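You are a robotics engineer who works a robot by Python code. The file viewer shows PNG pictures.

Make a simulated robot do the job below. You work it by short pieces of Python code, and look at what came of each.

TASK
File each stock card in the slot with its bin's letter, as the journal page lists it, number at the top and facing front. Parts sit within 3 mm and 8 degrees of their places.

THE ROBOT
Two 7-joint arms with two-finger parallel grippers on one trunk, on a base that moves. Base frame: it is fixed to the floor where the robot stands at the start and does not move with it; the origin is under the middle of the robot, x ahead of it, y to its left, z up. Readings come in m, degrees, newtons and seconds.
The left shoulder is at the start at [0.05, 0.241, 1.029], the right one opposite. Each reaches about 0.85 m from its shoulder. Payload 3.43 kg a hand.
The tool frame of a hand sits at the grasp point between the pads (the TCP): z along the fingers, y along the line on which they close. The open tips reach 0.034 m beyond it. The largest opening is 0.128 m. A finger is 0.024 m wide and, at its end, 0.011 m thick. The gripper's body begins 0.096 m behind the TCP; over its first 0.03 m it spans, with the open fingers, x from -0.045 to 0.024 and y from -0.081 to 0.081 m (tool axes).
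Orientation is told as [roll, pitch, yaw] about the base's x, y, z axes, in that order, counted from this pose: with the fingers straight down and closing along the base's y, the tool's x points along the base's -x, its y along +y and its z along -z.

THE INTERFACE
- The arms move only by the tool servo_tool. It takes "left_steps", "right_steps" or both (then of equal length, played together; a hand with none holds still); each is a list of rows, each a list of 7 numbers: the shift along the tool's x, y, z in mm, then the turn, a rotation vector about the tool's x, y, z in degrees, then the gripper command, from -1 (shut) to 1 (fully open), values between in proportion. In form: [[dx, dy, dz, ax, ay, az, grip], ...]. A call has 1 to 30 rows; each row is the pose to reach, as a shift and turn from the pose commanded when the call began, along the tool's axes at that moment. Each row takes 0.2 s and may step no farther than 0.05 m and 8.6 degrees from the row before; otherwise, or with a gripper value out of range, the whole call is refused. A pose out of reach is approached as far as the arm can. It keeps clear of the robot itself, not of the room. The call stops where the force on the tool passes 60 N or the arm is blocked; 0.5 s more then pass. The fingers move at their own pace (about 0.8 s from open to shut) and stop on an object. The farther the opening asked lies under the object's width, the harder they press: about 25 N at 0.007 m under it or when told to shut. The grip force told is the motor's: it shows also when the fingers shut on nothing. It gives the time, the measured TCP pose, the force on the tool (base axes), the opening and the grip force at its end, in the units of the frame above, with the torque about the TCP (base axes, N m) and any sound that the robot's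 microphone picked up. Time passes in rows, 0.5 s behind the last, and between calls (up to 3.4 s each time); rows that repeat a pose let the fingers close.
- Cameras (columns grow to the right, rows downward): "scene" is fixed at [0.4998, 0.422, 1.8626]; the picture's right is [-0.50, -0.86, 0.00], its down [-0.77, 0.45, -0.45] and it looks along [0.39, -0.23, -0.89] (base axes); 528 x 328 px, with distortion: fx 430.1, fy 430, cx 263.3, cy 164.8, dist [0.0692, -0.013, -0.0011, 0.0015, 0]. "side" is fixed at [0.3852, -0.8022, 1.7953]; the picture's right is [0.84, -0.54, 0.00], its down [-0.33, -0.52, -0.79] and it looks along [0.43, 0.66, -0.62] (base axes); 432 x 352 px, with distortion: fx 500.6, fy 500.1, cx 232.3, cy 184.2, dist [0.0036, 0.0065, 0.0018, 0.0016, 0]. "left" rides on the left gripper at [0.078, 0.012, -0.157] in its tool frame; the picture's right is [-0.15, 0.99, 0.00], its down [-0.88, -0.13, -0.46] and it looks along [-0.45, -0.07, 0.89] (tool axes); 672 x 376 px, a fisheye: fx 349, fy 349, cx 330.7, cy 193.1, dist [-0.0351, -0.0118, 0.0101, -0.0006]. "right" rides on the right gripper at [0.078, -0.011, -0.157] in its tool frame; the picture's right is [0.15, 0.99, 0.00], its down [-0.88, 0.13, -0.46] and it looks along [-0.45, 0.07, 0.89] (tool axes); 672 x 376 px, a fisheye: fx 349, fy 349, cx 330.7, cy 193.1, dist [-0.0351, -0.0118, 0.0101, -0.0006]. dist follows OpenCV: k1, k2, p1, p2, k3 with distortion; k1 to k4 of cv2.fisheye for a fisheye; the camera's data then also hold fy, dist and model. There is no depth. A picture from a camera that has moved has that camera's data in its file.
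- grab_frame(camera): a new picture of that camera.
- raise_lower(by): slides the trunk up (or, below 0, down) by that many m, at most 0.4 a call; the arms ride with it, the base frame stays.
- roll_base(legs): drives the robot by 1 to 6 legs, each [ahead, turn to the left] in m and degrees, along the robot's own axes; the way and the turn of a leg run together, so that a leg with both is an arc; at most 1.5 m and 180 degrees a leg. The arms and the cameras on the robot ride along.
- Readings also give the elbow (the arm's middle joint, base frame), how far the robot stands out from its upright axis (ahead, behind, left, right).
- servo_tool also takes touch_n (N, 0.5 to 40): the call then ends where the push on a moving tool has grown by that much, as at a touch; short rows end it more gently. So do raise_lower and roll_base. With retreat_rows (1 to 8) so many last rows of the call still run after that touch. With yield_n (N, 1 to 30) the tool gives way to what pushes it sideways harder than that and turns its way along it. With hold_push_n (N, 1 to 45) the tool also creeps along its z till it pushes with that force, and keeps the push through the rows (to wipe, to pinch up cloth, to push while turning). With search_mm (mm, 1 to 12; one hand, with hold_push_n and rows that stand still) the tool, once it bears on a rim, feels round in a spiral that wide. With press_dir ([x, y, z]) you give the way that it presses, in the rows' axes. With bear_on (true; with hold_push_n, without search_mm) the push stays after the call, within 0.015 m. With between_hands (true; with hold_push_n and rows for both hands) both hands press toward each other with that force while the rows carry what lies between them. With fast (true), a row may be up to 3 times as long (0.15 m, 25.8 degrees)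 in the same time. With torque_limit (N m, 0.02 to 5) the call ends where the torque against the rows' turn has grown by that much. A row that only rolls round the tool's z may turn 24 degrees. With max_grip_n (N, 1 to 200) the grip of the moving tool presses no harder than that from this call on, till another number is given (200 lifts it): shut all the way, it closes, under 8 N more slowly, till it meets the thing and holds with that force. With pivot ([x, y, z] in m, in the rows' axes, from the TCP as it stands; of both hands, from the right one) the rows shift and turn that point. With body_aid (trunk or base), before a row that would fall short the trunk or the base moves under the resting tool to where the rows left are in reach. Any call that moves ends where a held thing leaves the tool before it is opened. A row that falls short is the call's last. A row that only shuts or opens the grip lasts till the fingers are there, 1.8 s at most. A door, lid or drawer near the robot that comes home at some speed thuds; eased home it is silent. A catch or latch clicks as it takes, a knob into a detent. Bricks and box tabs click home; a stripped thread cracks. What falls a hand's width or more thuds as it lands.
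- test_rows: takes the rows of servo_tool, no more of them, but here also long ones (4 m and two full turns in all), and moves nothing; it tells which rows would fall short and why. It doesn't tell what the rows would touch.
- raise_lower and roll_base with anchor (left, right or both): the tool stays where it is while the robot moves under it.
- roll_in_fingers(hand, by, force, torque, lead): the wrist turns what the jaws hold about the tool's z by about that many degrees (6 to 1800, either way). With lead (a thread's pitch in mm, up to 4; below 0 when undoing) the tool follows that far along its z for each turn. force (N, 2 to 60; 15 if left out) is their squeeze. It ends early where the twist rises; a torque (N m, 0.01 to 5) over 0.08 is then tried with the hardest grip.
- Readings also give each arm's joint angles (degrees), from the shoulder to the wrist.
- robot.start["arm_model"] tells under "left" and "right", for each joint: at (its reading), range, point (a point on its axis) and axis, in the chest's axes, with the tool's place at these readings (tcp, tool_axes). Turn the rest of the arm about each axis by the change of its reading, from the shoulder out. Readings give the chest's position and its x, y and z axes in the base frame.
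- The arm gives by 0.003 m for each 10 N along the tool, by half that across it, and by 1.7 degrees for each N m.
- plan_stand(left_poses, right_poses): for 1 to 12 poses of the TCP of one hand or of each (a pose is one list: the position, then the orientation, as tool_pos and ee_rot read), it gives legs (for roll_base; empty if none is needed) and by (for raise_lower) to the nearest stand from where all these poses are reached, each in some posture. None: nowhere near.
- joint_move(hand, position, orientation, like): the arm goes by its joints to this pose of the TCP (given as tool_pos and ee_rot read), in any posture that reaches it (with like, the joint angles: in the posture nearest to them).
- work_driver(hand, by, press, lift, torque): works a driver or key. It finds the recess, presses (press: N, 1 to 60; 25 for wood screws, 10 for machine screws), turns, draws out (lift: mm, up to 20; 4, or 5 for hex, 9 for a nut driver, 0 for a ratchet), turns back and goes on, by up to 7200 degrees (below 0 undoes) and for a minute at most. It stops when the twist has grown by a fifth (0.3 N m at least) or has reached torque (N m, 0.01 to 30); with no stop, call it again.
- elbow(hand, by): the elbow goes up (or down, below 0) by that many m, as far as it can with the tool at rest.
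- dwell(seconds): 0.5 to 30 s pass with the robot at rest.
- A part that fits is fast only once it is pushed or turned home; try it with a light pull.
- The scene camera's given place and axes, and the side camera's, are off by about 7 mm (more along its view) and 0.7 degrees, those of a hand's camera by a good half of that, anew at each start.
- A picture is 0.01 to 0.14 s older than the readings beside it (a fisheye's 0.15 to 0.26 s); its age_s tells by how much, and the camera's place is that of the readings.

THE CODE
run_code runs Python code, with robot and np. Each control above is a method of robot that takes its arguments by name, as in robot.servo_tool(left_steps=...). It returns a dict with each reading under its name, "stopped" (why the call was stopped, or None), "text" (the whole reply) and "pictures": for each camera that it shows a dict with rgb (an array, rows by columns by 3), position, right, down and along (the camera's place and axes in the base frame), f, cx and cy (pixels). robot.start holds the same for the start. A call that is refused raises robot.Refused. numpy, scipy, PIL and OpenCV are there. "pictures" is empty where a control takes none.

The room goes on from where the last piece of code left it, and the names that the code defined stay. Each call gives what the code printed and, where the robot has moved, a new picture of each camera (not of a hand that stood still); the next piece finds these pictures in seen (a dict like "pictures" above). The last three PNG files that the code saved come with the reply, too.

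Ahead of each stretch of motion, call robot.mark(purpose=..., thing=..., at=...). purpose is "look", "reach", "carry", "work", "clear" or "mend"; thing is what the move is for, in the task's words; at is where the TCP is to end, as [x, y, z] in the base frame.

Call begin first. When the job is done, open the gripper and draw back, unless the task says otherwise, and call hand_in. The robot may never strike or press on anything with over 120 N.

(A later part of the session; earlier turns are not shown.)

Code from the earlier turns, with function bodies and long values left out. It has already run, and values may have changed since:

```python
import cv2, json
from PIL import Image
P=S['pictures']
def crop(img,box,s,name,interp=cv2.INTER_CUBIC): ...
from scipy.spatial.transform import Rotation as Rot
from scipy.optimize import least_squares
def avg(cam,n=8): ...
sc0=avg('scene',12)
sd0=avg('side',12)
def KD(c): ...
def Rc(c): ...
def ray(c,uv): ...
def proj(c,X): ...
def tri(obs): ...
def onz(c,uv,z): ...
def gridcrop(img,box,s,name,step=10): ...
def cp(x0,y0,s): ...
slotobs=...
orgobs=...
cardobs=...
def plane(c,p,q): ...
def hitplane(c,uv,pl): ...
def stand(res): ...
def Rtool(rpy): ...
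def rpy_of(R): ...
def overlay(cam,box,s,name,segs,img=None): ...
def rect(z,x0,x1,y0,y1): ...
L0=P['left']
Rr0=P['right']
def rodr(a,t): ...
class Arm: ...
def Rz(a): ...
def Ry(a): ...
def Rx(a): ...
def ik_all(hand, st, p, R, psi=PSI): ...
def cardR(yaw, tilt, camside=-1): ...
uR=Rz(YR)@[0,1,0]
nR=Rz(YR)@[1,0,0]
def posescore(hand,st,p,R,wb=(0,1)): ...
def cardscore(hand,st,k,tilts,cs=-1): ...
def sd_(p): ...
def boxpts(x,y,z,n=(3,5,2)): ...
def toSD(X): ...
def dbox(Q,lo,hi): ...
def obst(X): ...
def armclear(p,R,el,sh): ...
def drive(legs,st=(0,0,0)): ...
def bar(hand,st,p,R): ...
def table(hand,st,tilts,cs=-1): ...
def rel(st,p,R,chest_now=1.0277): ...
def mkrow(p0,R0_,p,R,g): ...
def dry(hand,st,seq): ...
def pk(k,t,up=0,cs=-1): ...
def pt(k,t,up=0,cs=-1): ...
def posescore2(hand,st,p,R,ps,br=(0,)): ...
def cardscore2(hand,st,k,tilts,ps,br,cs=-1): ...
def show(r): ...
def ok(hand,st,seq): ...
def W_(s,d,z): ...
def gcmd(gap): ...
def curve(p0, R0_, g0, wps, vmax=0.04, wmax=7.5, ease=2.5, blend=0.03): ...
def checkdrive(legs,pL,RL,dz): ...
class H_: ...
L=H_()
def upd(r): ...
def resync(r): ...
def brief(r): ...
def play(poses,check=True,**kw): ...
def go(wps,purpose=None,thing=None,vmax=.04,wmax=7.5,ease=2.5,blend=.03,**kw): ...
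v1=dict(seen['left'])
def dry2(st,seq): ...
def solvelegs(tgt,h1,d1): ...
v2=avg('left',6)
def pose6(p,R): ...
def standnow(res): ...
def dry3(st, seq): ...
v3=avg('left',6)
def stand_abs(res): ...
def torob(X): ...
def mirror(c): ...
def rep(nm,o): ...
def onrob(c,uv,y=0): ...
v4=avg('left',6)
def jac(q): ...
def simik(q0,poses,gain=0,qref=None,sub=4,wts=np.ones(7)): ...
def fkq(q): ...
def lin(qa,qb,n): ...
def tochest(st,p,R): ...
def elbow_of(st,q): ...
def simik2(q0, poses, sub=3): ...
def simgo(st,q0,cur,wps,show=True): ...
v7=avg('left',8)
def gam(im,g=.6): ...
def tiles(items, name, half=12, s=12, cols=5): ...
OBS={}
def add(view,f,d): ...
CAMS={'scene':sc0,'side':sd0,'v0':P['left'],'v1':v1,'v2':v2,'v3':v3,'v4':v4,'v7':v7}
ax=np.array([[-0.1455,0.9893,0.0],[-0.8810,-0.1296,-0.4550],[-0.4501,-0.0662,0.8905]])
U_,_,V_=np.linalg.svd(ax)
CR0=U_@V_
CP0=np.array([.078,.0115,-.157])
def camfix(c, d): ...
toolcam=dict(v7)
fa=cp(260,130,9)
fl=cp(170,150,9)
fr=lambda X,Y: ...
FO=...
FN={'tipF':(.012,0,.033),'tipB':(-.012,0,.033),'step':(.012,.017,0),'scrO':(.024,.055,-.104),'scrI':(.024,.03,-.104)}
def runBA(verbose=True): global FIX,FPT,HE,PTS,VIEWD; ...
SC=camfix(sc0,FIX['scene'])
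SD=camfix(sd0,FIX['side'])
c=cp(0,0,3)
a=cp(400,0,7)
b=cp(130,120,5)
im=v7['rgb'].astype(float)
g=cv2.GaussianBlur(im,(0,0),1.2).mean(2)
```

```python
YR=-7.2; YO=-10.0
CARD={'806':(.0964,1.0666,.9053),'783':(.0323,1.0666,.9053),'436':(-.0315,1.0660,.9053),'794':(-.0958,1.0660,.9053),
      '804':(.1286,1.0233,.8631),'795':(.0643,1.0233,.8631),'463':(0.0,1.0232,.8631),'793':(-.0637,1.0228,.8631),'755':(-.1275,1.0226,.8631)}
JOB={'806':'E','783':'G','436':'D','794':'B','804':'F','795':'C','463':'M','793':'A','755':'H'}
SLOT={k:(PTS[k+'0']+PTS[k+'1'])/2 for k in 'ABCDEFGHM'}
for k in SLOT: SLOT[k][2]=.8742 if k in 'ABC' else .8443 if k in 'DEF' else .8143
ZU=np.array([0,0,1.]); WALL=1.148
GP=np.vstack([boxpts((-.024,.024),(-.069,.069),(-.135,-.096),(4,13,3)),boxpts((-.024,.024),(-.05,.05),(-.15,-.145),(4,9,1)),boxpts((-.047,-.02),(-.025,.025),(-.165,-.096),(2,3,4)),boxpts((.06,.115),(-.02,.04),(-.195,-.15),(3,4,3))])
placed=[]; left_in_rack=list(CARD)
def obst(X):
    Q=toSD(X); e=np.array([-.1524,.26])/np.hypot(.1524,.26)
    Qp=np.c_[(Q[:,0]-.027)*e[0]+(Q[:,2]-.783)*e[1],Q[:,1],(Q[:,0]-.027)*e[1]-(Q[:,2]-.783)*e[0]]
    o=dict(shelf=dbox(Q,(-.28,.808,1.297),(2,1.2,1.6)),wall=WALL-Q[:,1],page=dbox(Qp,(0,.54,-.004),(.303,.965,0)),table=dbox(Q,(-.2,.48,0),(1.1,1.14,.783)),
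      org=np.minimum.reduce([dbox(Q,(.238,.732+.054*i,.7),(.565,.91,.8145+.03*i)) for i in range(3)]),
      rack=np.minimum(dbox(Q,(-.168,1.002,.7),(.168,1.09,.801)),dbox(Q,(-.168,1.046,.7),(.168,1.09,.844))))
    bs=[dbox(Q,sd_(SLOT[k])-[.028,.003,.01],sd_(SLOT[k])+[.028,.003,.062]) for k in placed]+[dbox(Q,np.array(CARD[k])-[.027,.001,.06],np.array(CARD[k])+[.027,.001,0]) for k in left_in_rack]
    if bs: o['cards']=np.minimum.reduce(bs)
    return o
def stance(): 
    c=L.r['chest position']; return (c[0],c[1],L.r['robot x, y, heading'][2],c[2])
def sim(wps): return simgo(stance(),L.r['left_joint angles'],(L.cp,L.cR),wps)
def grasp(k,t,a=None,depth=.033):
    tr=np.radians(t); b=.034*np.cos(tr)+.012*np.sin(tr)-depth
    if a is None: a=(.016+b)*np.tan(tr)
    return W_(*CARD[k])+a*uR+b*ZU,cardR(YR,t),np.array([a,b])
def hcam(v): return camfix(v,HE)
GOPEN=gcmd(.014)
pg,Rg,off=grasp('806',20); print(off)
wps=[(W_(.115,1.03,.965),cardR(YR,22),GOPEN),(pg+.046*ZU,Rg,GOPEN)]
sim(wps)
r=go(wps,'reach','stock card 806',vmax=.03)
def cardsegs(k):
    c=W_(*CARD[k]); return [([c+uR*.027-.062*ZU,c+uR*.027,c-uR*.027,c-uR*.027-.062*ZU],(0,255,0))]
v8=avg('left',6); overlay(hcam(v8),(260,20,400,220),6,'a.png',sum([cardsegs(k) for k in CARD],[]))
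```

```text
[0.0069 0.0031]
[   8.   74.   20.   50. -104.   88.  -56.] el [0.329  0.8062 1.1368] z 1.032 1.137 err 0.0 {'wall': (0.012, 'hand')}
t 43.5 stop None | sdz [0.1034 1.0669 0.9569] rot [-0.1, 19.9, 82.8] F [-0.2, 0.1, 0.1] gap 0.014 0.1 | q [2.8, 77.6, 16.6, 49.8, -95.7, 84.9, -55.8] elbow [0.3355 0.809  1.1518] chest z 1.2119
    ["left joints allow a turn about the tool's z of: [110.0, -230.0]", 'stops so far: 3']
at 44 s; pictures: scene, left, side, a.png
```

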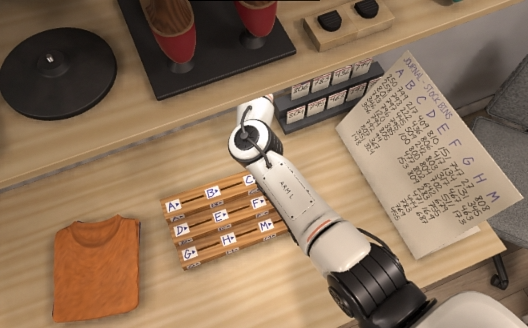

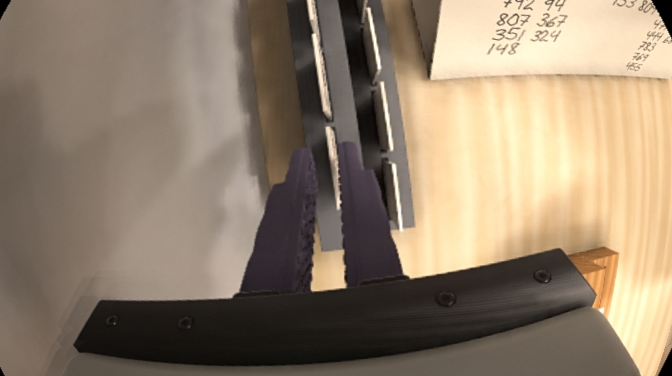

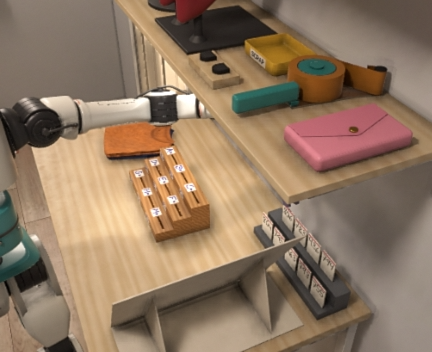

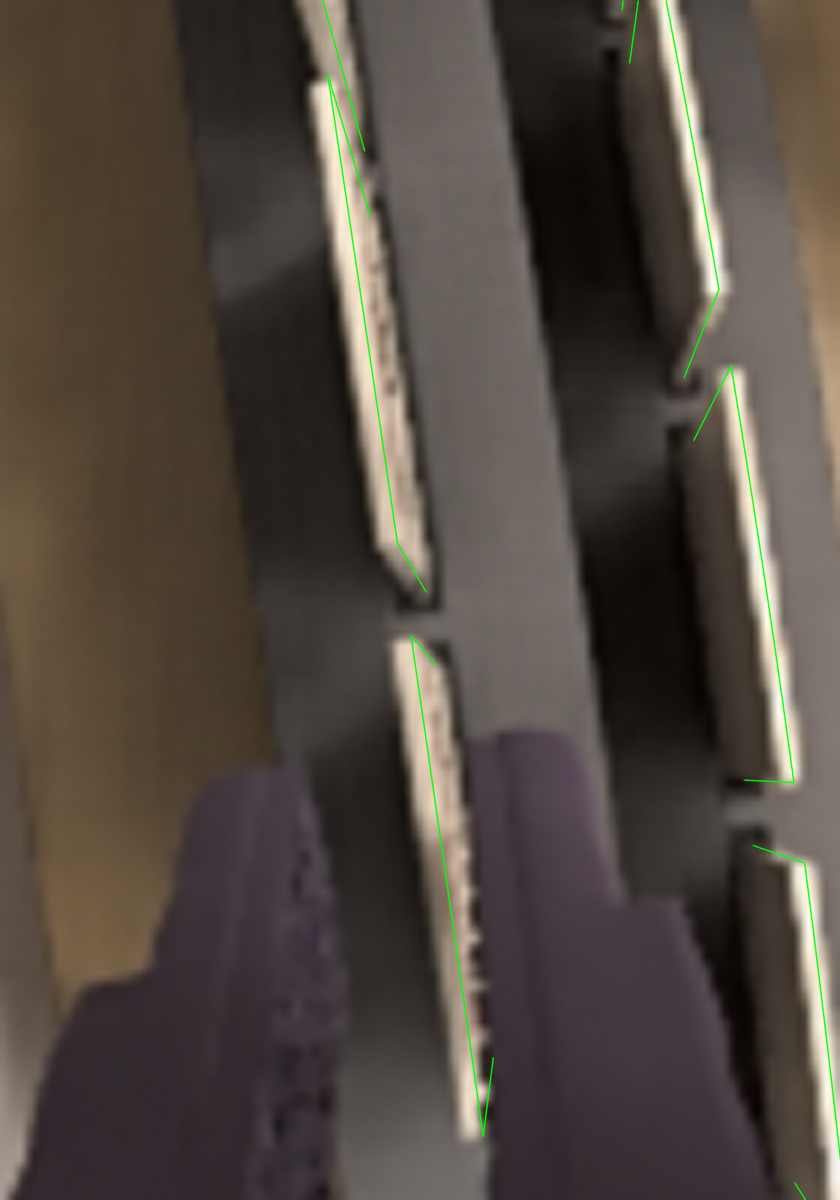

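```python
TC=camfix(toolcam,HE)
def camtool(v):
    # tool pose implied by a hand picture's own pose data
    R=Rc(v); U_,_,V_=np.linalg.svd(R); Rt=(U_@V_).T@CR0; return v['position']-Rt@CP0,Rt
a=cp(260,20,6); V8=hcam(v8); pt8,Rt8=camtool(v8); print('tool by picture',sd_(pt8),rpy_of(Rt8).round(2),'cmd',sd_(L.cp))
X=np.array([onz(V8,a(402,640),.9053),onz(V8,a(470,1136),.9053)]); print([sd_(x) for x in X],'in tool',(X-pt8)@Rt8)
print('783',[sd_(onz(V8,a(*q),.9053)) for q in ((318,82),(386,545))],'795',[sd_(onz(V8,a(*q),.8631)) for q in ((733,368),(790,786))],'463',sd_(onz(V8,a(720,292),.8631)),'804',sd_(onz(V8,a(806,862),.8631)))
dcorr=(X.mean(0)-pt8)@nR; print('card minus tool, d',dcorr)
tgt=pg.copy(); tgt+=nR*((L.cp@nR+dcorr)-pg@nR)
r=go([(tgt,Rg,GOPEN)],'reach','stock card 806',vmax=.02)
if not r['stopped']:
    r=play([(L.cp,L.cR,-1.0)])
v9=avg('left',6); overlay(hcam(v9),(260,20,400,220),6,'a.png',sum([cardsegs(k) for k in CARD],[]))
```

```text
tool by picture [0.1041 1.0695 0.9554] [-0.21 20.   82.75] cmd [0.1033 1.0666 0.9544]
[array([0.0697, 1.0676, 0.9053]), array([0.1232, 1.068 , 0.9053])] in tool [[ 0.0151  0.0022  0.0589]
 [-0.0351  0.0018  0.0406]]
783 [array([0.0061, 1.0677, 0.9053]), array([0.0594, 1.0678, 0.9053])] 795 [array([0.0377, 1.023 , 0.8631]), array([0.0917, 1.0238, 0.8631])] 463 [0.0274 1.0231 0.8631] 804 [0.1015 1.0231 0.8631]
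card minus tool, d -0.0017822983018127038
t 44.9 stop None | sdz [0.1056 1.0656 0.9095] rot [-0.1, 19.9, 82.8] F [0.6, 0.3, -1.1] gap 0.014 0.1 | q [1.8, 73.8, 15.0, 48.6, -96.4, 80.4, -57.8] elbow [0.3335 0.8    1.1286] chest z 1.2119
    ["left joints allow a turn about the tool's z of: [110.0, -230.0]", 'stops so far: 3']
t 45.7 stop None | sdz [0.1057 1.0655 0.9094] rot [-0.1, 19.9, 82.8] F [0.5, -0.4, -0.5] gap 0.0019 25.0 | q [1.7, 73.8, 15.1, 48.6, -96.4, 80.4, -57.8] elbow [0.3335 0.8    1.1286] chest z 1.2119
    ["left joints allow a turn about the tool's z of: [110.0, -230.0]", 'stops so far: 3']
at 46 s; pictures: scene, left, side, a.png
```

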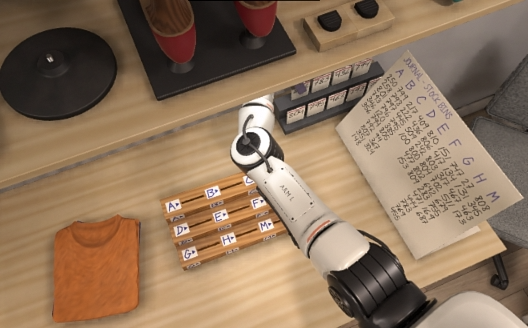

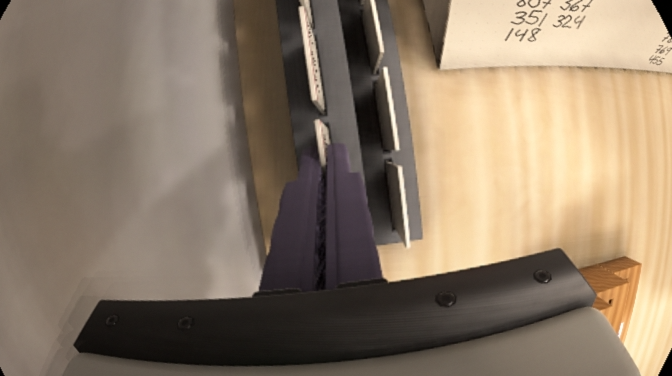

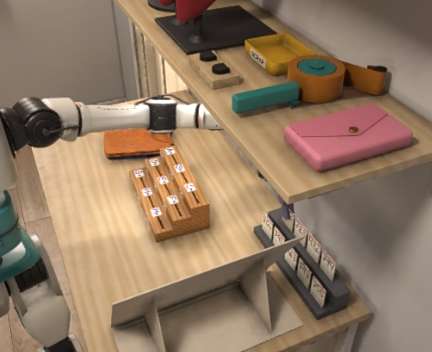

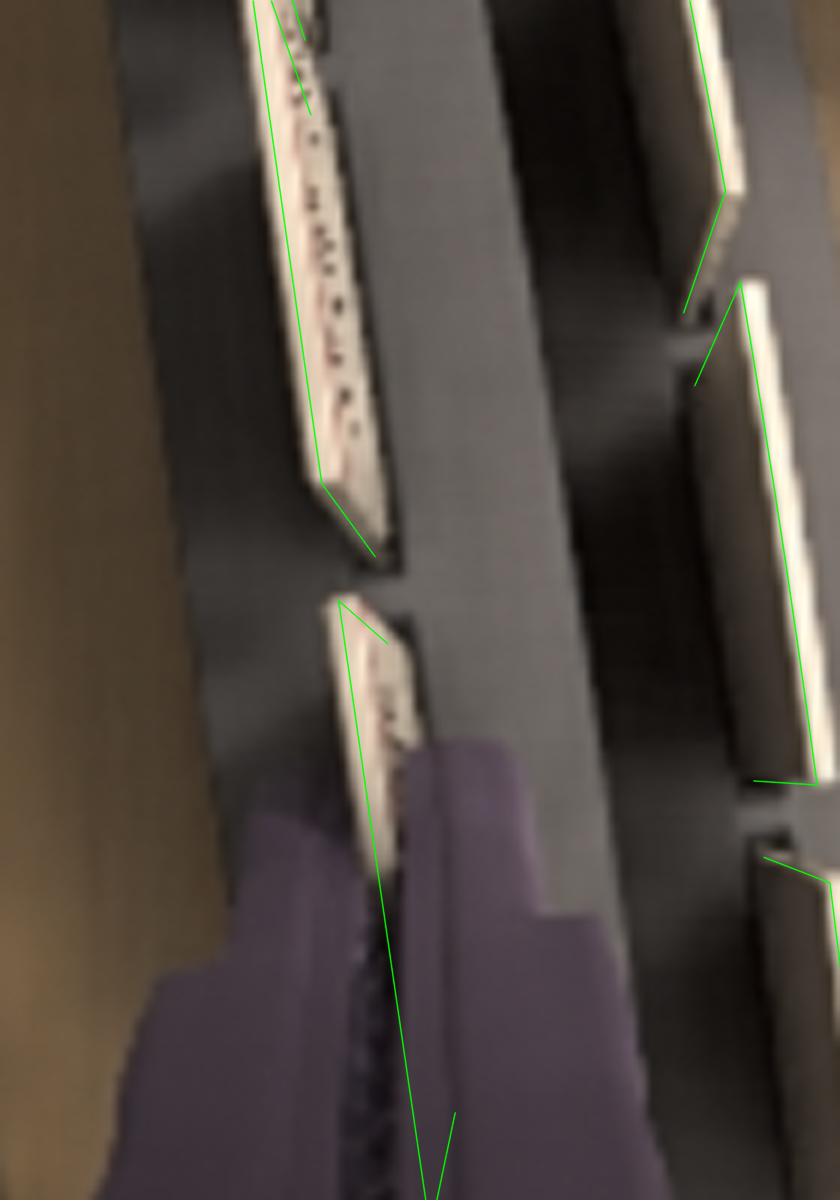

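```python
V9=hcam(v9); pt9,Rt9=camtool(v9); a=cp(260,20,6)
X=onz(V9,a(340,598),.9053); print('TR corner in tool',(X-pt9)@Rt9,'as s,d,z from tool',sd_(X-pt9),'783TL',sd_(onz(V9,a(322,482),.9053)-pt9), 'tool',sd_(pt9),'cmd',sd_(L.cp))
uO=Rz(YO)@[0,1,0]; nO=Rz(YO)@[1,0,0]
HC=.080
def putpose(k,t,off,h):
    # card's lower edge h above the slot's mouth
    return SLOT[JOB[k]]+off[0]*uO+(off[1]+HC+h)*ZU,cardR(YO,t)
left_in_rack.remove('806')
ph,Rh=putpose('806',20,off,.014); p0=L.cp.copy()
wps=[(p0+.03*ZU,Rg,-1,.004),(p0+.075*ZU,Rg,-1,.04),(np.array([ph[0],ph[1],.985])-.004*nO,Rh,-1,.04),(ph,Rh,-1)]
sim(wps)
robot.mark(purpose='carry',thing='stock card 806 to slot E',at=[float(v) for v in ph])
poses=curve(L.cp,L.cR,-1,wps,vmax=.035,ease=4)
r=play(poses)
v10=avg('left',6); sd10=avg('side',6); sc10=avg('scene',6)
def slotsegs(): return [([SLOT[k]+uO*.028*i+nO*.0027*j for i,j in ((1,1),(1,-1),(-1,-1),(-1,1),(1,1))],(0,255,0)) for k in SLOT]
overlay(hcam(v10),(180,0,480,260),4,'a.png',slotsegs())
crop(sd10['rgb'],(120,130,220,240),9,'b.png')
```

```text
TR corner in tool [ 0.0321 -0.0002  0.0152] as s,d,z from tool [-0.0354  0.0003 -0.0034] 783TL [-0.0454  0.0004 -0.0034] tool [0.1046 1.0661 0.9087] cmd [0.1033 1.0648 0.9084]
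[ -51.   17.   95.  113. -100.  112.  -66.] el [0.5364 0.5624 1.0303] z 1.03 1.157 err 0.0 {'shelf': (0.035, 'wrist'), 'wall': (0.014, 'hand')}
t 49.7 stop None | sdz [0.3914 0.8233 0.9395] rot [-0.1, 20.1, 79.9] F [-0.2, 0.1, -0.4] gap 0.0019 25.0 | q [-55.2, 16.5, 93.3, 112.8, -97.4, 106.8, -66.5] elbow [0.546  0.5596 1.0464] chest z 1.2133
    ["left joints allow a turn about the tool's z of: [100.0, -240.0]", 'stops so far: 3']
at 50 s; pictures: scene, left, side, a.png, b.png
```

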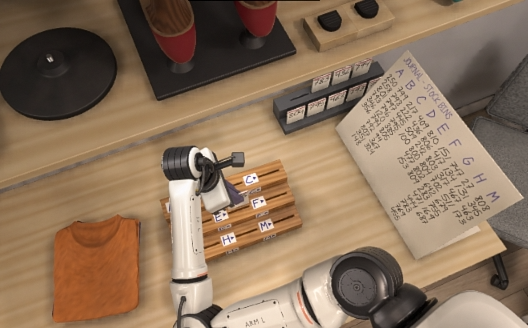

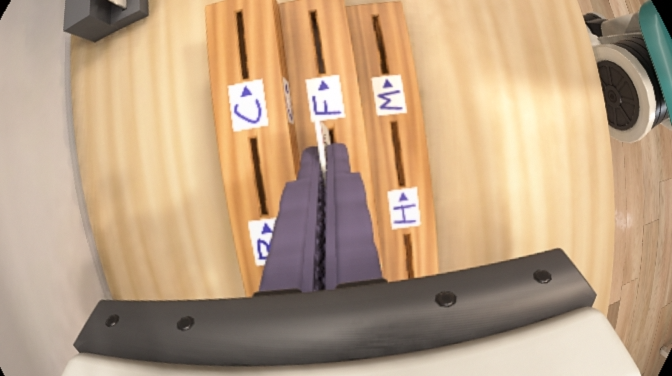

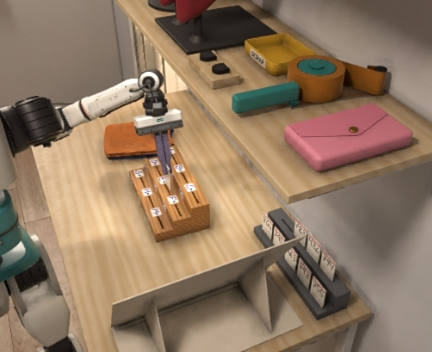

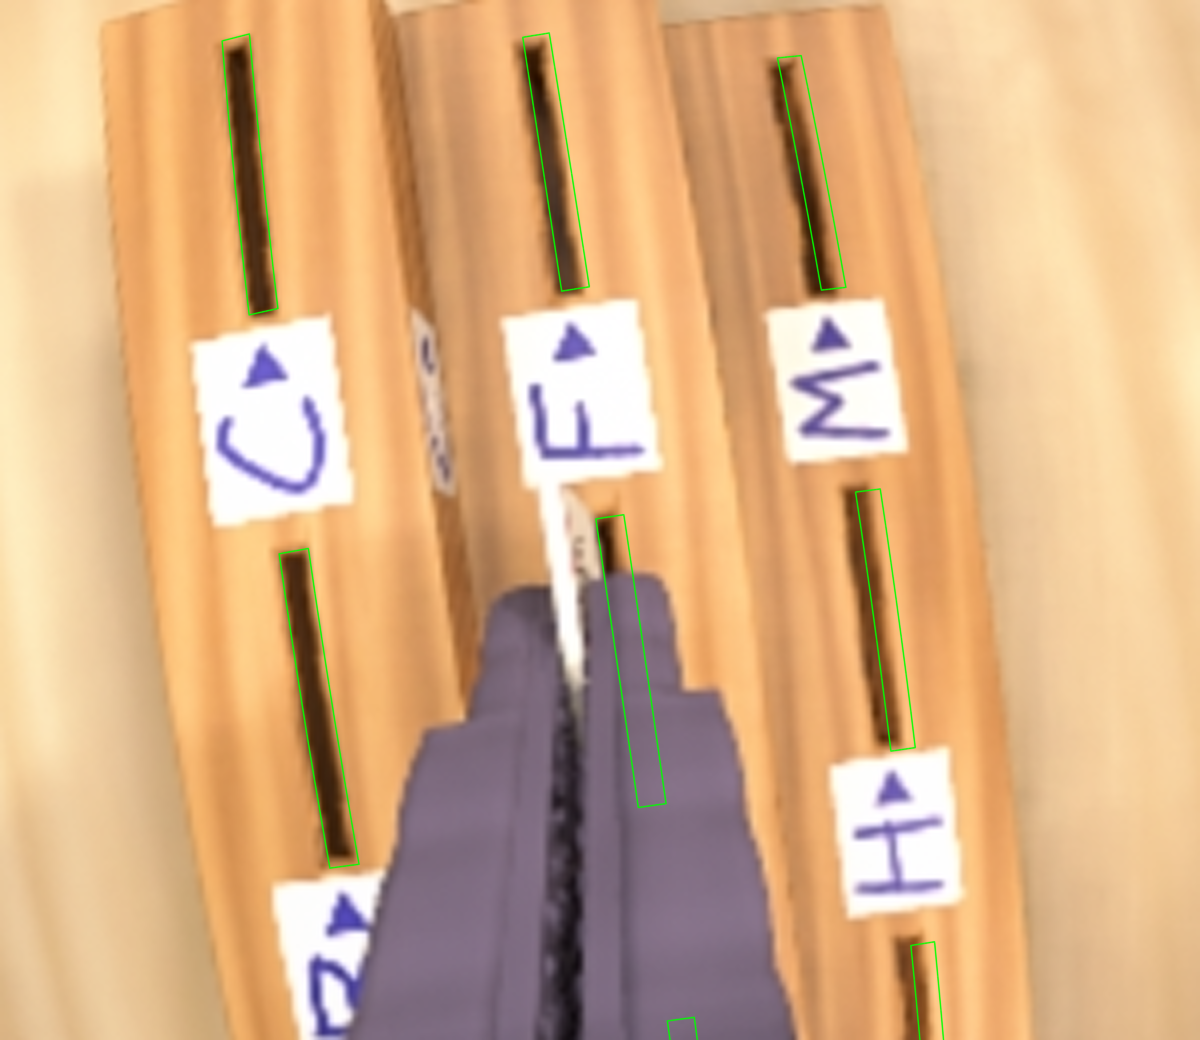

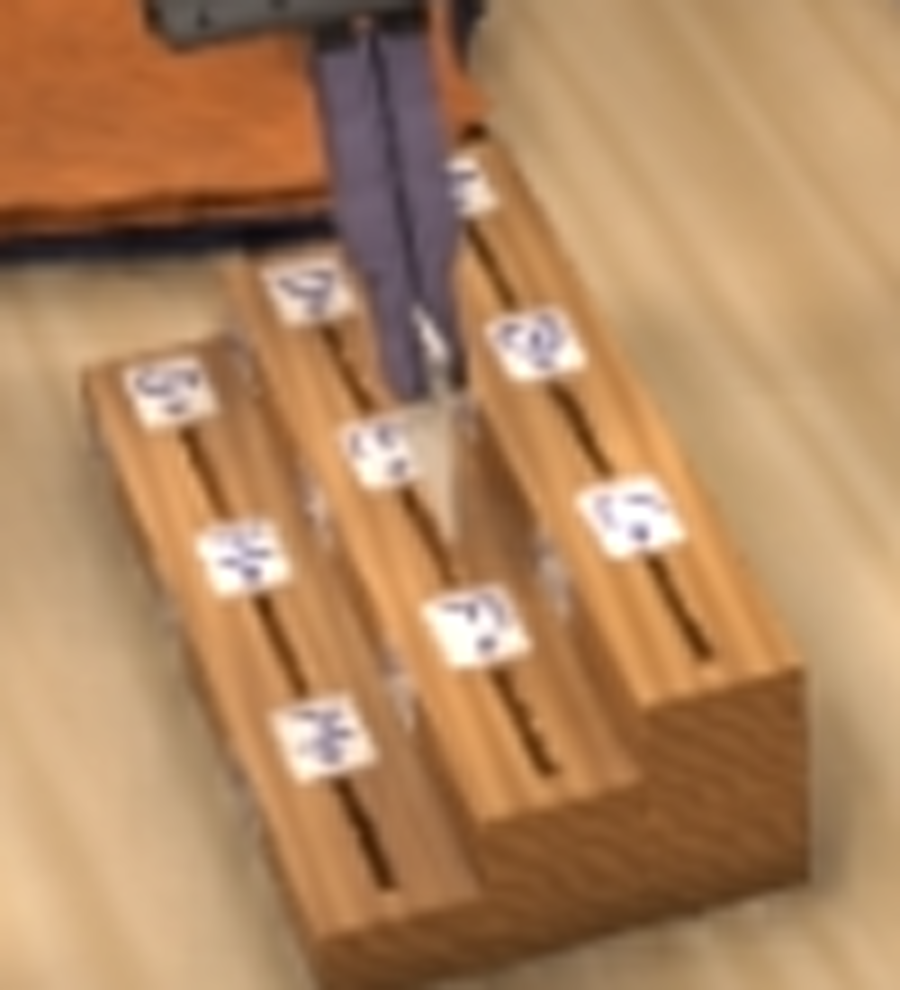

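```python
from scipy.ndimage import map_coordinates, gaussian_filter
ORG=dict(x=SLOT['E'][0],y=SLOT['E'][1],z=.8443,yaw=-10.0,ps=.0998,pd=.054,h=.030,L=.0555,W=.005,lo=.0475,la=.035,lb=.028)
IJ={k:(1-i%3,1-i//3) for i,k in enumerate('ABCDEFGHM')}
def orgframe(o): return np.array([o['x'],o['y'],o['z']]),Rz(o['yaw'])@[0,1,0],Rz(o['yaw'])@[1,0,0]
def slotc(o,k):
    c,u,n=orgframe(o); i,j=IJ[k]; return c+u*i*o['ps']+n*j*o['pd']+ZU*j*o['h']
def orgedges(o,skip=()):
    c,u,n=orgframe(o); Pn=[];Nn=[];pol=[]
    for k in IJ:
        s=slotc(o,k)
        for cen,a,b,sg in ((s,o['L']/2,o['W']/2,1),(s+u*o['lo']+ZU*.0003,o['la']/2,o['lb']/2,-1)):
            if sg==1 and k in skip: continue
            for t in np.linspace(-.8,.8,9 if sg==1 else 6):
                for e in (-1,1): Pn.append(cen+u*a*t+n*b*e); Nn.append(n*e); pol.append(sg)
            for t in (np.array([-.2,0,.2]) if sg==1 else np.linspace(-.8,.8,6)):
                for e in (-1,1): Pn.append(cen+n*b*t+u*a*e); Nn.append(u*e); pol.append(sg)
    return np.array(Pn),np.array(Nn),np.array(pol)
HMASK=np.zeros((376,672),np.uint8)
cv2.fillPoly(HMASK,[np.int32([(296,143),(350,137),(356,167),(366,168),(392,280),(565,243),(602,300),(672,376),(60,376),(92,294),(250,287),(278,178),(292,174)])],1)
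def visible(c,X,o,cards):
    C=c['position']; D=C-X; vis=np.ones(len(X),bool); c0,u,n=orgframe(o)
    for k in cards:
        s=slotc(o,k); t=((s-X)@n)/(D@n+1e-12); Y=X+D*t[:,None]-s
        for dd in (-.003,0,.003):
            t=((s+n*dd-X)@n)/(D@n+1e-12); Y=X+D*t[:,None]-s
            vis&=~((t>0)&(t<1)&(abs(Y@u)<.030)&(Y[:,2]<.068))
        for zz in (.02,.04,.064):
            t=(s[2]+zz-X[:,2])/D[:,2]; Y=X+D*t[:,None]-s; vis&=~((t>0)&(abs(Y@u)<.030)&(abs(Y@n)<.004))
    for j in (0,1):
        top=c0+n*j*o['pd']+ZU*j*o['h']; t=(top[2]-X[:,2])/D[:,2]; Y=X+D*t[:,None]-top
        vis&=~((t>1e-2)&(Y@n>-o['pd']/2-.002)&(abs(Y@u-.02)<.16))
    return vis
def findedges(c,X,N,pol,rng,mask=None):
    im=c['rgbf'] if 'rgbf' in c else c['rgb'].astype(float)
    u0=proj(c,X); T=np.cross(N,ZU); tg=proj(c,X+T*.001)-u0; nn=np.c_[-tg[:,1],tg[:,0]]; nn/=np.linalg.norm(nn,axis=1)[:,None]
    nn*=np.sign(np.sum(nn*(proj(c,X+N*.001)-u0),1))[:,None]
    ts=np.arange(-rng-1,rng+1.01,.25); pts=u0[:,None]+nn[:,None]*ts[None,:,None]
    chR=gaussian_filter(im[...,0],.5); chB=gaussian_filter(im[...,2],.5)
    pr=np.where(pol[:,None]>0,map_coordinates(chR,[pts[...,1],pts[...,0]],order=3,mode='nearest'),map_coordinates(chB,[pts[...,1],pts[...,0]],order=3,mode='nearest'))
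    g=(pr[:,4:]-pr[:,:-4])*pol[:,None]; tt=ts[2:-2]; i=np.clip(np.argmax(g,1),1,len(tt)-2); ar=np.arange(len(X))
    y0,y1,y2=g[ar,i-1],g[ar,i],g[ar,i+1]; den=y0-2*y1+y2; t=tt[i]+.25*np.clip(.5*(y0-y2)/np.where(abs(den)>1e-9,den,-1),-1,1)
    Hh,Ww=im.shape[:2]; good=(y1>18)&(abs(t)<rng)&(pts[...,0].min(1)>2)&(pts[...,0].max(1)<Ww-3)&(pts[...,1].min(1)>2)&(pts[...,1].max(1)<Hh-3)
    if mask is not None:
        good&=mask[np.clip(pts[...,1],0,Hh-1).astype(int),np.clip(pts[...,0],0,Ww-1).astype(int)].max(1)==0
    return u0+nn*t[:,None],nn,good
def heldmask(extra=True):
    m=HMASK.copy()
    if extra: cv2.fillPoly(m,[np.int32([(306,95),(322,95),(338,150),(312,150)])],1)
    return m
def fitorg(vs,names,free_cam):
    global ORG
    o=dict(ORG); dv=np.zeros((len(vs),6))
    for rng in (4,2.5,1.5):
        obs=[]
        for (c,mask,cards,pri),d in zip(vs,dv):
            cc=camfix(c,d); X,N,pol=orgedges(o,cards); q,nn,good=findedges(cc,X,N,pol,rng if mask is not None else min(rng,2),mask); good&=visible(cc,X,o,cards); obs.append((q,nn,good))
        def res(x):
            oo=dict(o); oo.update(zip(names,x[:len(names)])); d=x[len(names):].reshape(-1,6); R_=[]
            for (c,mask,cards,pri),dd,(q,nn,good) in zip(vs,d,obs):
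                X,_,pl=orgedges(oo,cards); e=np.sum((proj(camfix(c,dd),X[good])-q[good])*nn[good],1)
                if mask is None: e=e+.3*(pl[good]>0)
                R_+=[e/(.4 if mask is not None else .6),dd[:3]/pri[0],dd[3:]/np.radians(pri[1])]
            return np.concatenate(R_)
        x0=np.r_[[o[k] for k in names],dv.ravel()]; sc=np.r_[[.1 if k=='yaw' else .001 for k in names],np.full(dv.size,.001)]
        s=least_squares(res,x0,x_scale=sc,loss='soft_l1',max_nfev=15); o.update(zip(names,s.x[:len(names)])); dv=s.x[len(names):].reshape(-1,6)
    print('edges',[int(g[2].sum()) for g in obs],'rms',np.sqrt(np.mean(s.fun**2)).round(2)); return o,dv
o,dv=fitorg([(hcam(v10),heldmask(),(),(.001,.12)),(SC,None,(),(.001,.05)),(SD,None,(),(.001,.05))],list(ORG),True)
print({k:round(float(v),4) for k,v in o.items()}); print(dv[:,:3]*1000,np.degrees(dv[:,3:]))
def orgsegs(o):
    c,u,n=orgframe(o); sq=((1,1),(1,-1),(-1,-1),(-1,1),(1,1))
    return [([slotc(o,k)+u*o['L']/2*i+n*o['W']/2*j for i,j in sq],(0,255,0)) for k in IJ]+[([slotc(o,k)+u*(o['lo']+o['la']/2*i)+n*o['lb']/2*j for i,j in sq],(0,160,255)) for k in IJ]
V10=camfix(hcam(v10),dv[0]); overlay(V10,(200,0,440,240),5,'a.png',orgsegs(o))
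```

```text
edges [234, 428, 430] rms 0.72
{'x': 0.8634, 'y': 0.2775, 'z': 0.8389, 'yaw': -10.2346, 'ps': 0.1006, 'pd': 0.0543, 'h': 0.0301, 'L': 0.0563, 'W': 0.0049, 'lo': 0.0481, 'la': 0.035, 'lb': 0.0269}
[[ 0.4578  0.7179 -1.4123]
 [-0.0324  0.2363  0.23  ]
 [ 0.8821  0.9249  0.0602]] [[ 0.0119 -0.0311 -0.0655]
 [-0.0088  0.0004  0.0121]
 [-0.1309  0.0423  0.0039]]
at 50 s; pictures: a.png
```

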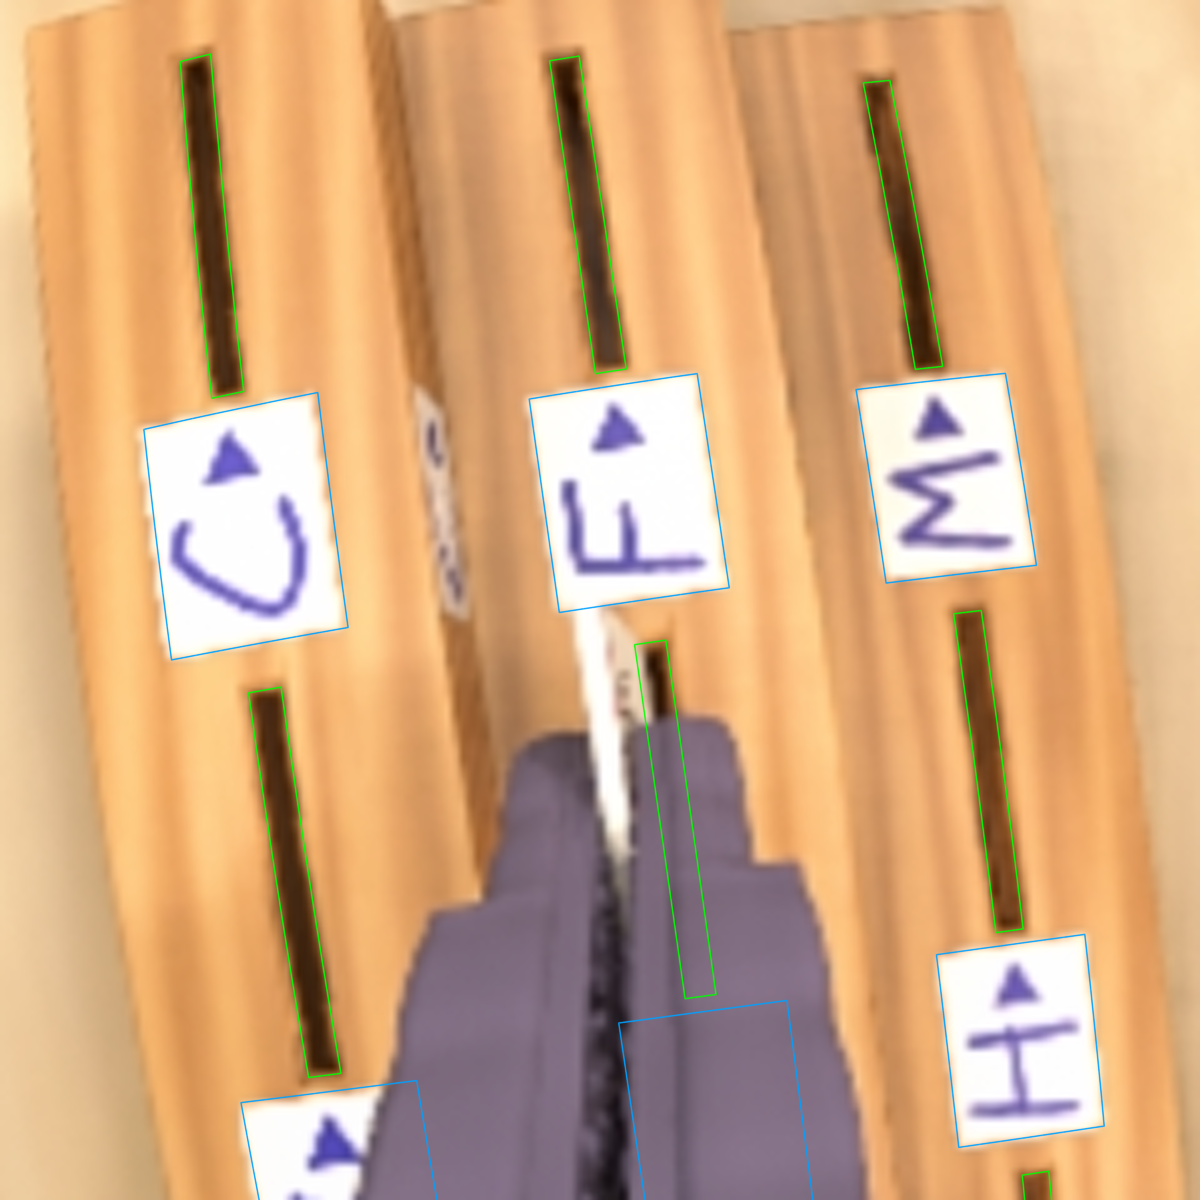

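```python
ORG=o
def toolof(V):
    # true tool pose from a corrected hand camera pose
    Rt=Rc(V).T@Rc(TC); return V['position']-Rt@TC['position'],Rt
def held(Rg,sTR,zTR,H):
    # card corners in the tool frame (TL,TR,BR,BL), from the top right corner's offset at the grasp
    pts=np.array([(sTR+.054,zTR),(sTR,zTR),(sTR,zTR-H),(sTR+.054,zTR-H)]); return (pts[:,:1]*uR+pts[:,1:]*ZU)@Rg
HT=held(Rg,-.0354,-.0034,.080)
pt,Rt=toolof(V10); print('tool',sd_(pt),rpy_of(Rt).round(2),'cmd',sd_(L.cp),rpy_of(L.cR).round(2))
Wc=pt+HT@Rt.T; c0,u,n=orgframe(ORG); s=slotc(ORG,'E')
print('corners rel. slot (u,n,z)\n',np.c_[(Wc-s)@u,(Wc-s)@n,(Wc-s)[:,2]]*1000)
print('px',proj(TC,HT))
seg=[(list(Wc)+[Wc[0]],(255,0,0))]
overlay(V10,(300,105,350,160),18,'a.png',seg+orgsegs(ORG)[:9]); crop(v10['rgb'],(300,105,350,160),18,'b.png')
overlay(camfix(camfix(sd10,FIX['side']),dv[2]),(150,160,190,205),22,'c.png',seg)
```

```text
tool [0.3918 0.8238 0.9403] [-0.12 20.16 79.86] cmd [0.3911 0.8203 0.9414] [ 0. 20. 80.]
corners rel. slot (u,n,z)
 [[ 27.0198   1.4859  98.0227]
 [-26.9798   1.6166  98.1781]
 [-27.2096   1.7733  18.1786]
 [ 26.79     1.6426  18.0232]]
px [[332.0436 224.0648]
 [316.6238 119.0297]
 [325.9589 128.0382]
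 [336.5076 200.6563]]
at 50 s; pictures: a.png, b.png, c.png
```

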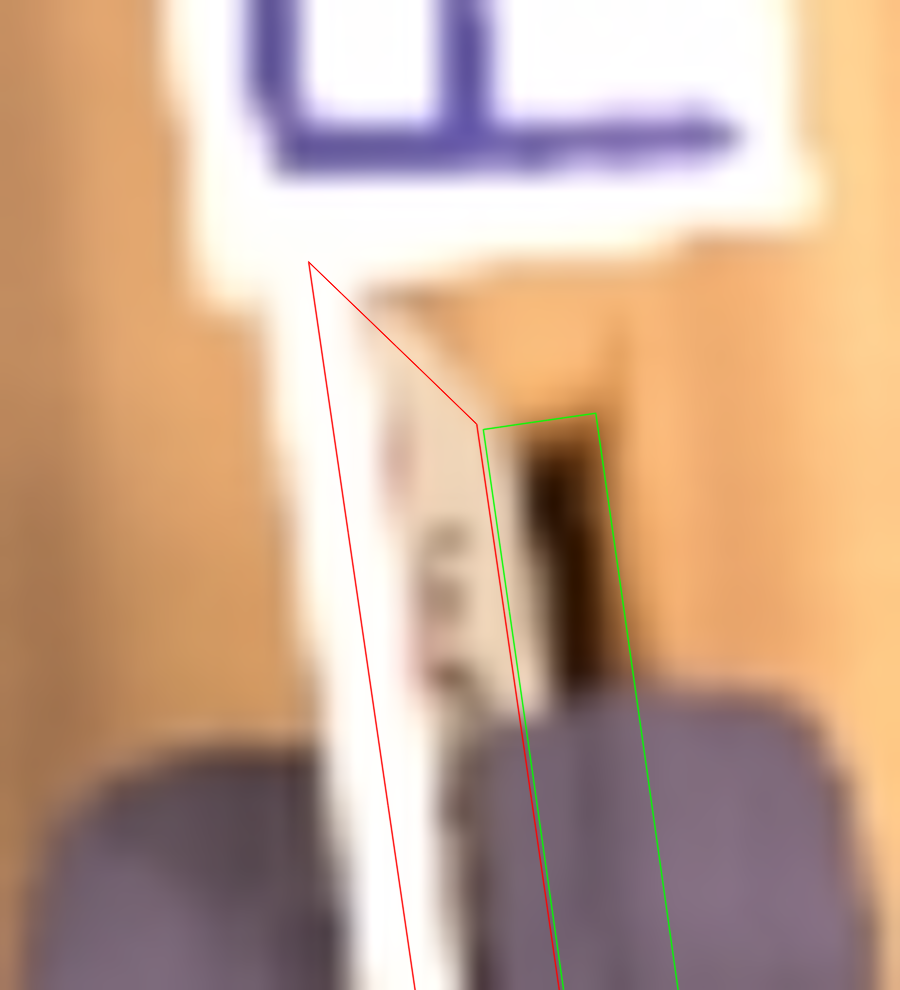

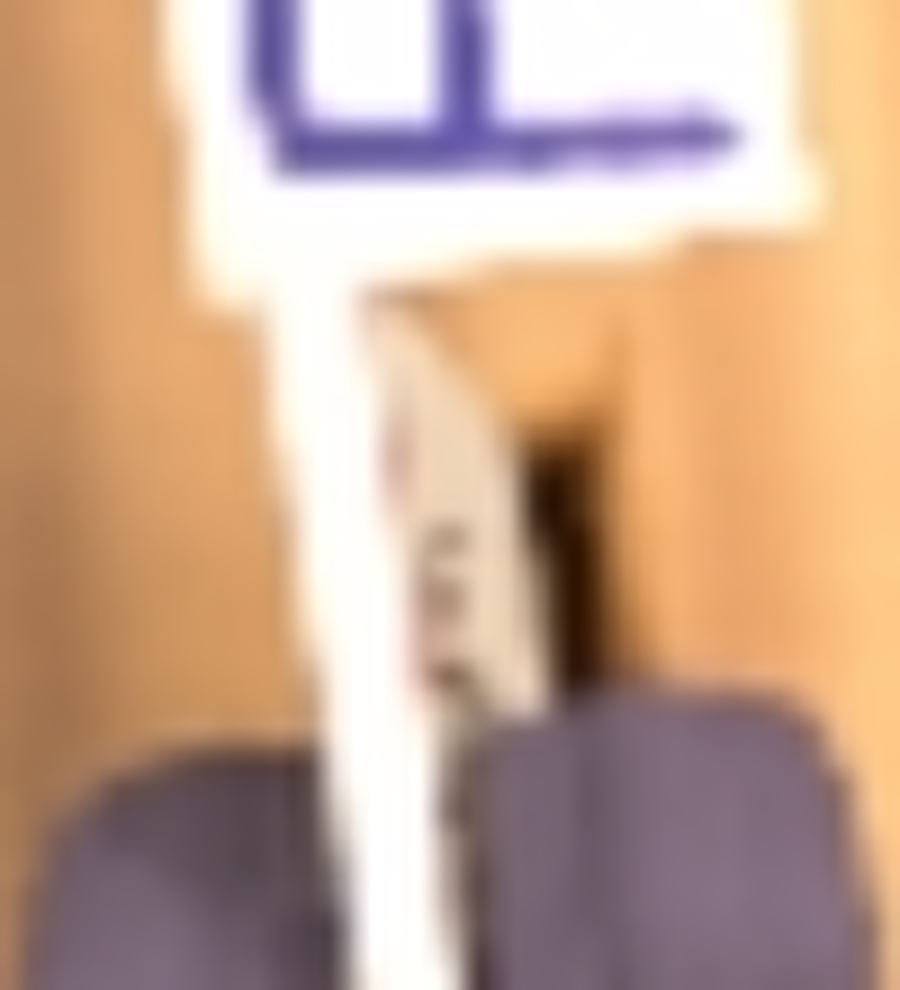

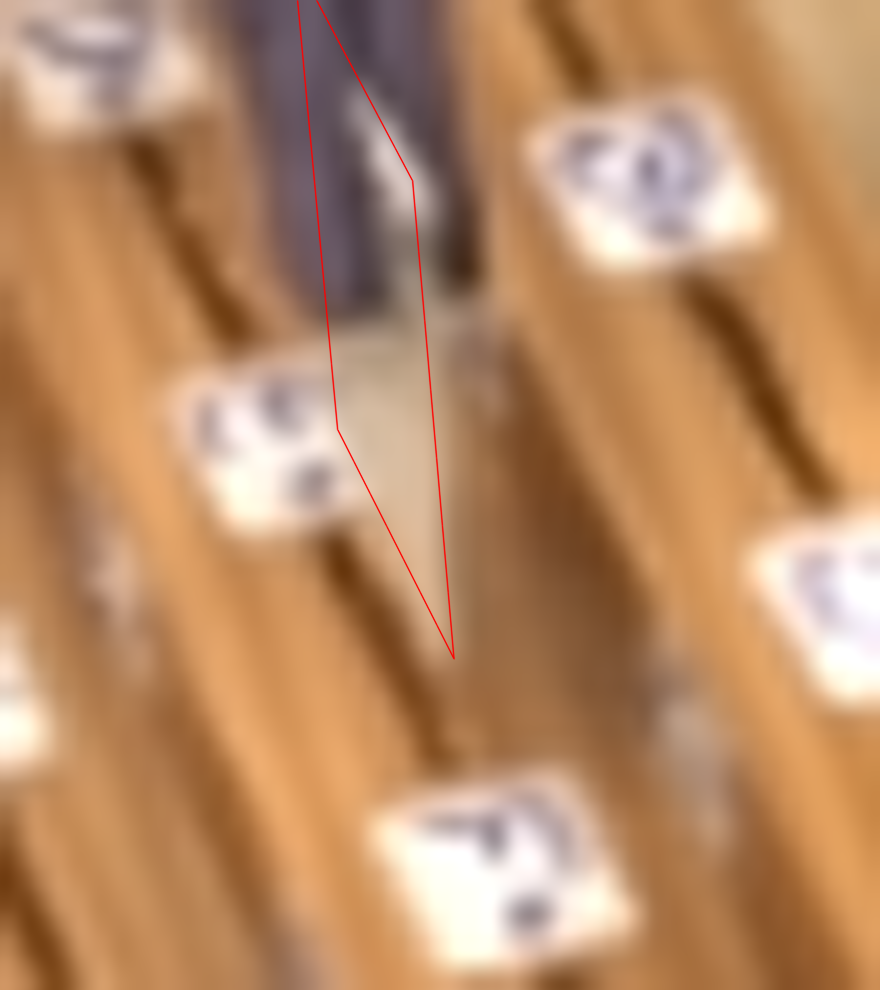

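```python
def alignmove(V,HT,letter):
    pt,Rt=toolof(V); c0,u,n=orgframe(ORG); s=slotc(ORG,letter); Wc=pt+HT@Rt.T
    e1=Wc[0]-Wc[1]; e1/=np.linalg.norm(e1); e3=Wc[1]-Wc[2]; e3/=np.linalg.norm(e3)
    dR=np.c_[n,u,ZU]@np.c_[np.cross(e1,e3),e1,e3].T
    bot=pt+dR@((Wc[2]+Wc[3])/2-pt); e=s-bot
    print('align: u,n,z mm',np.array([e@u,e@n,e[2]])*1000,'turn',Rot.from_matrix(dR).as_rotvec(degrees=True).round(2))
    return e,dR
e,dR=alignmove(V10,HT,'E')
Rn=dR@L.cR; base=L.cp+np.array([e[0],e[1],0]); z0=L.cp[2]
dz=[.002,.005,.008]+list(np.arange(.010,.0461,.002))
poses=[((L.cp+(base-L.cp)*min(1,(i+1)/2))-d*ZU,Rn,-1.) for i,d in enumerate(dz)]
robot.mark(purpose='carry',thing='stock card 806 into slot E',at=[float(v) for v in base-.034*ZU])
r=play(poses,touch_n=2.5); print(r['text'][-400:]); print('went down',z0-L.p[2])
v11=avg('left',6); sd11=avg('side',6)
crop(v11['rgb'],(260,60,400,200),7,'a.png'); crop(sd11['rgb'],(140,150,200,215),14,'b.png')
```

```text
align: u,n,z mm [ -0.0297  -1.5243 -18.0762] turn [ 0.18  0.08 -0.14]
t 54.5 stop stopped in row 21 (left hand): the force on the tool changed by as much as was asked; the commanded pose now lies on the row's line, as far along as the tool got | sdz [0.3913 0.8187 0.9009] rot [0.2, 20.0, 80.0] F [-0.4, -0.2, -0.4] gap 0.0019 25.1 | q [-53.6, 13.8, 88.1, 111.3, -101.7, 102.6, -69.9] elbow [0.5419 0.5439 1.0391] chest z 1.2133
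    ["left joints allow a turn about the tool's z of: [100.0, -240.0]", 'stops so far: 3', "stopped in row 21 (left hand): the force on the tool changed by as much as was asked; the commanded pose now lies on the row's line, as far along as the tool got"]
 up): [-0.386, 0.015]
robot x, y, heading: [0.2933, 0.2476, -83.9]
stands out: [0.503, 0.28, 0.651, 0.481]
chest position: [0.2951, 0.2486, 1.2133]
chest axes: [[0.102, -0.9948, 0.0], [0.9948, 0.102, 0.0], [0.0, 0.0, 1.0]]
stops so far: 3
stopped in row 21 (left hand): the force on the tool changed by as much as was asked; the commanded pose now lies on the row's line, as far along as the tool got
went down 0.04045379082662892
at 55 s; pictures: scene, left, side, a.png, b.png
```

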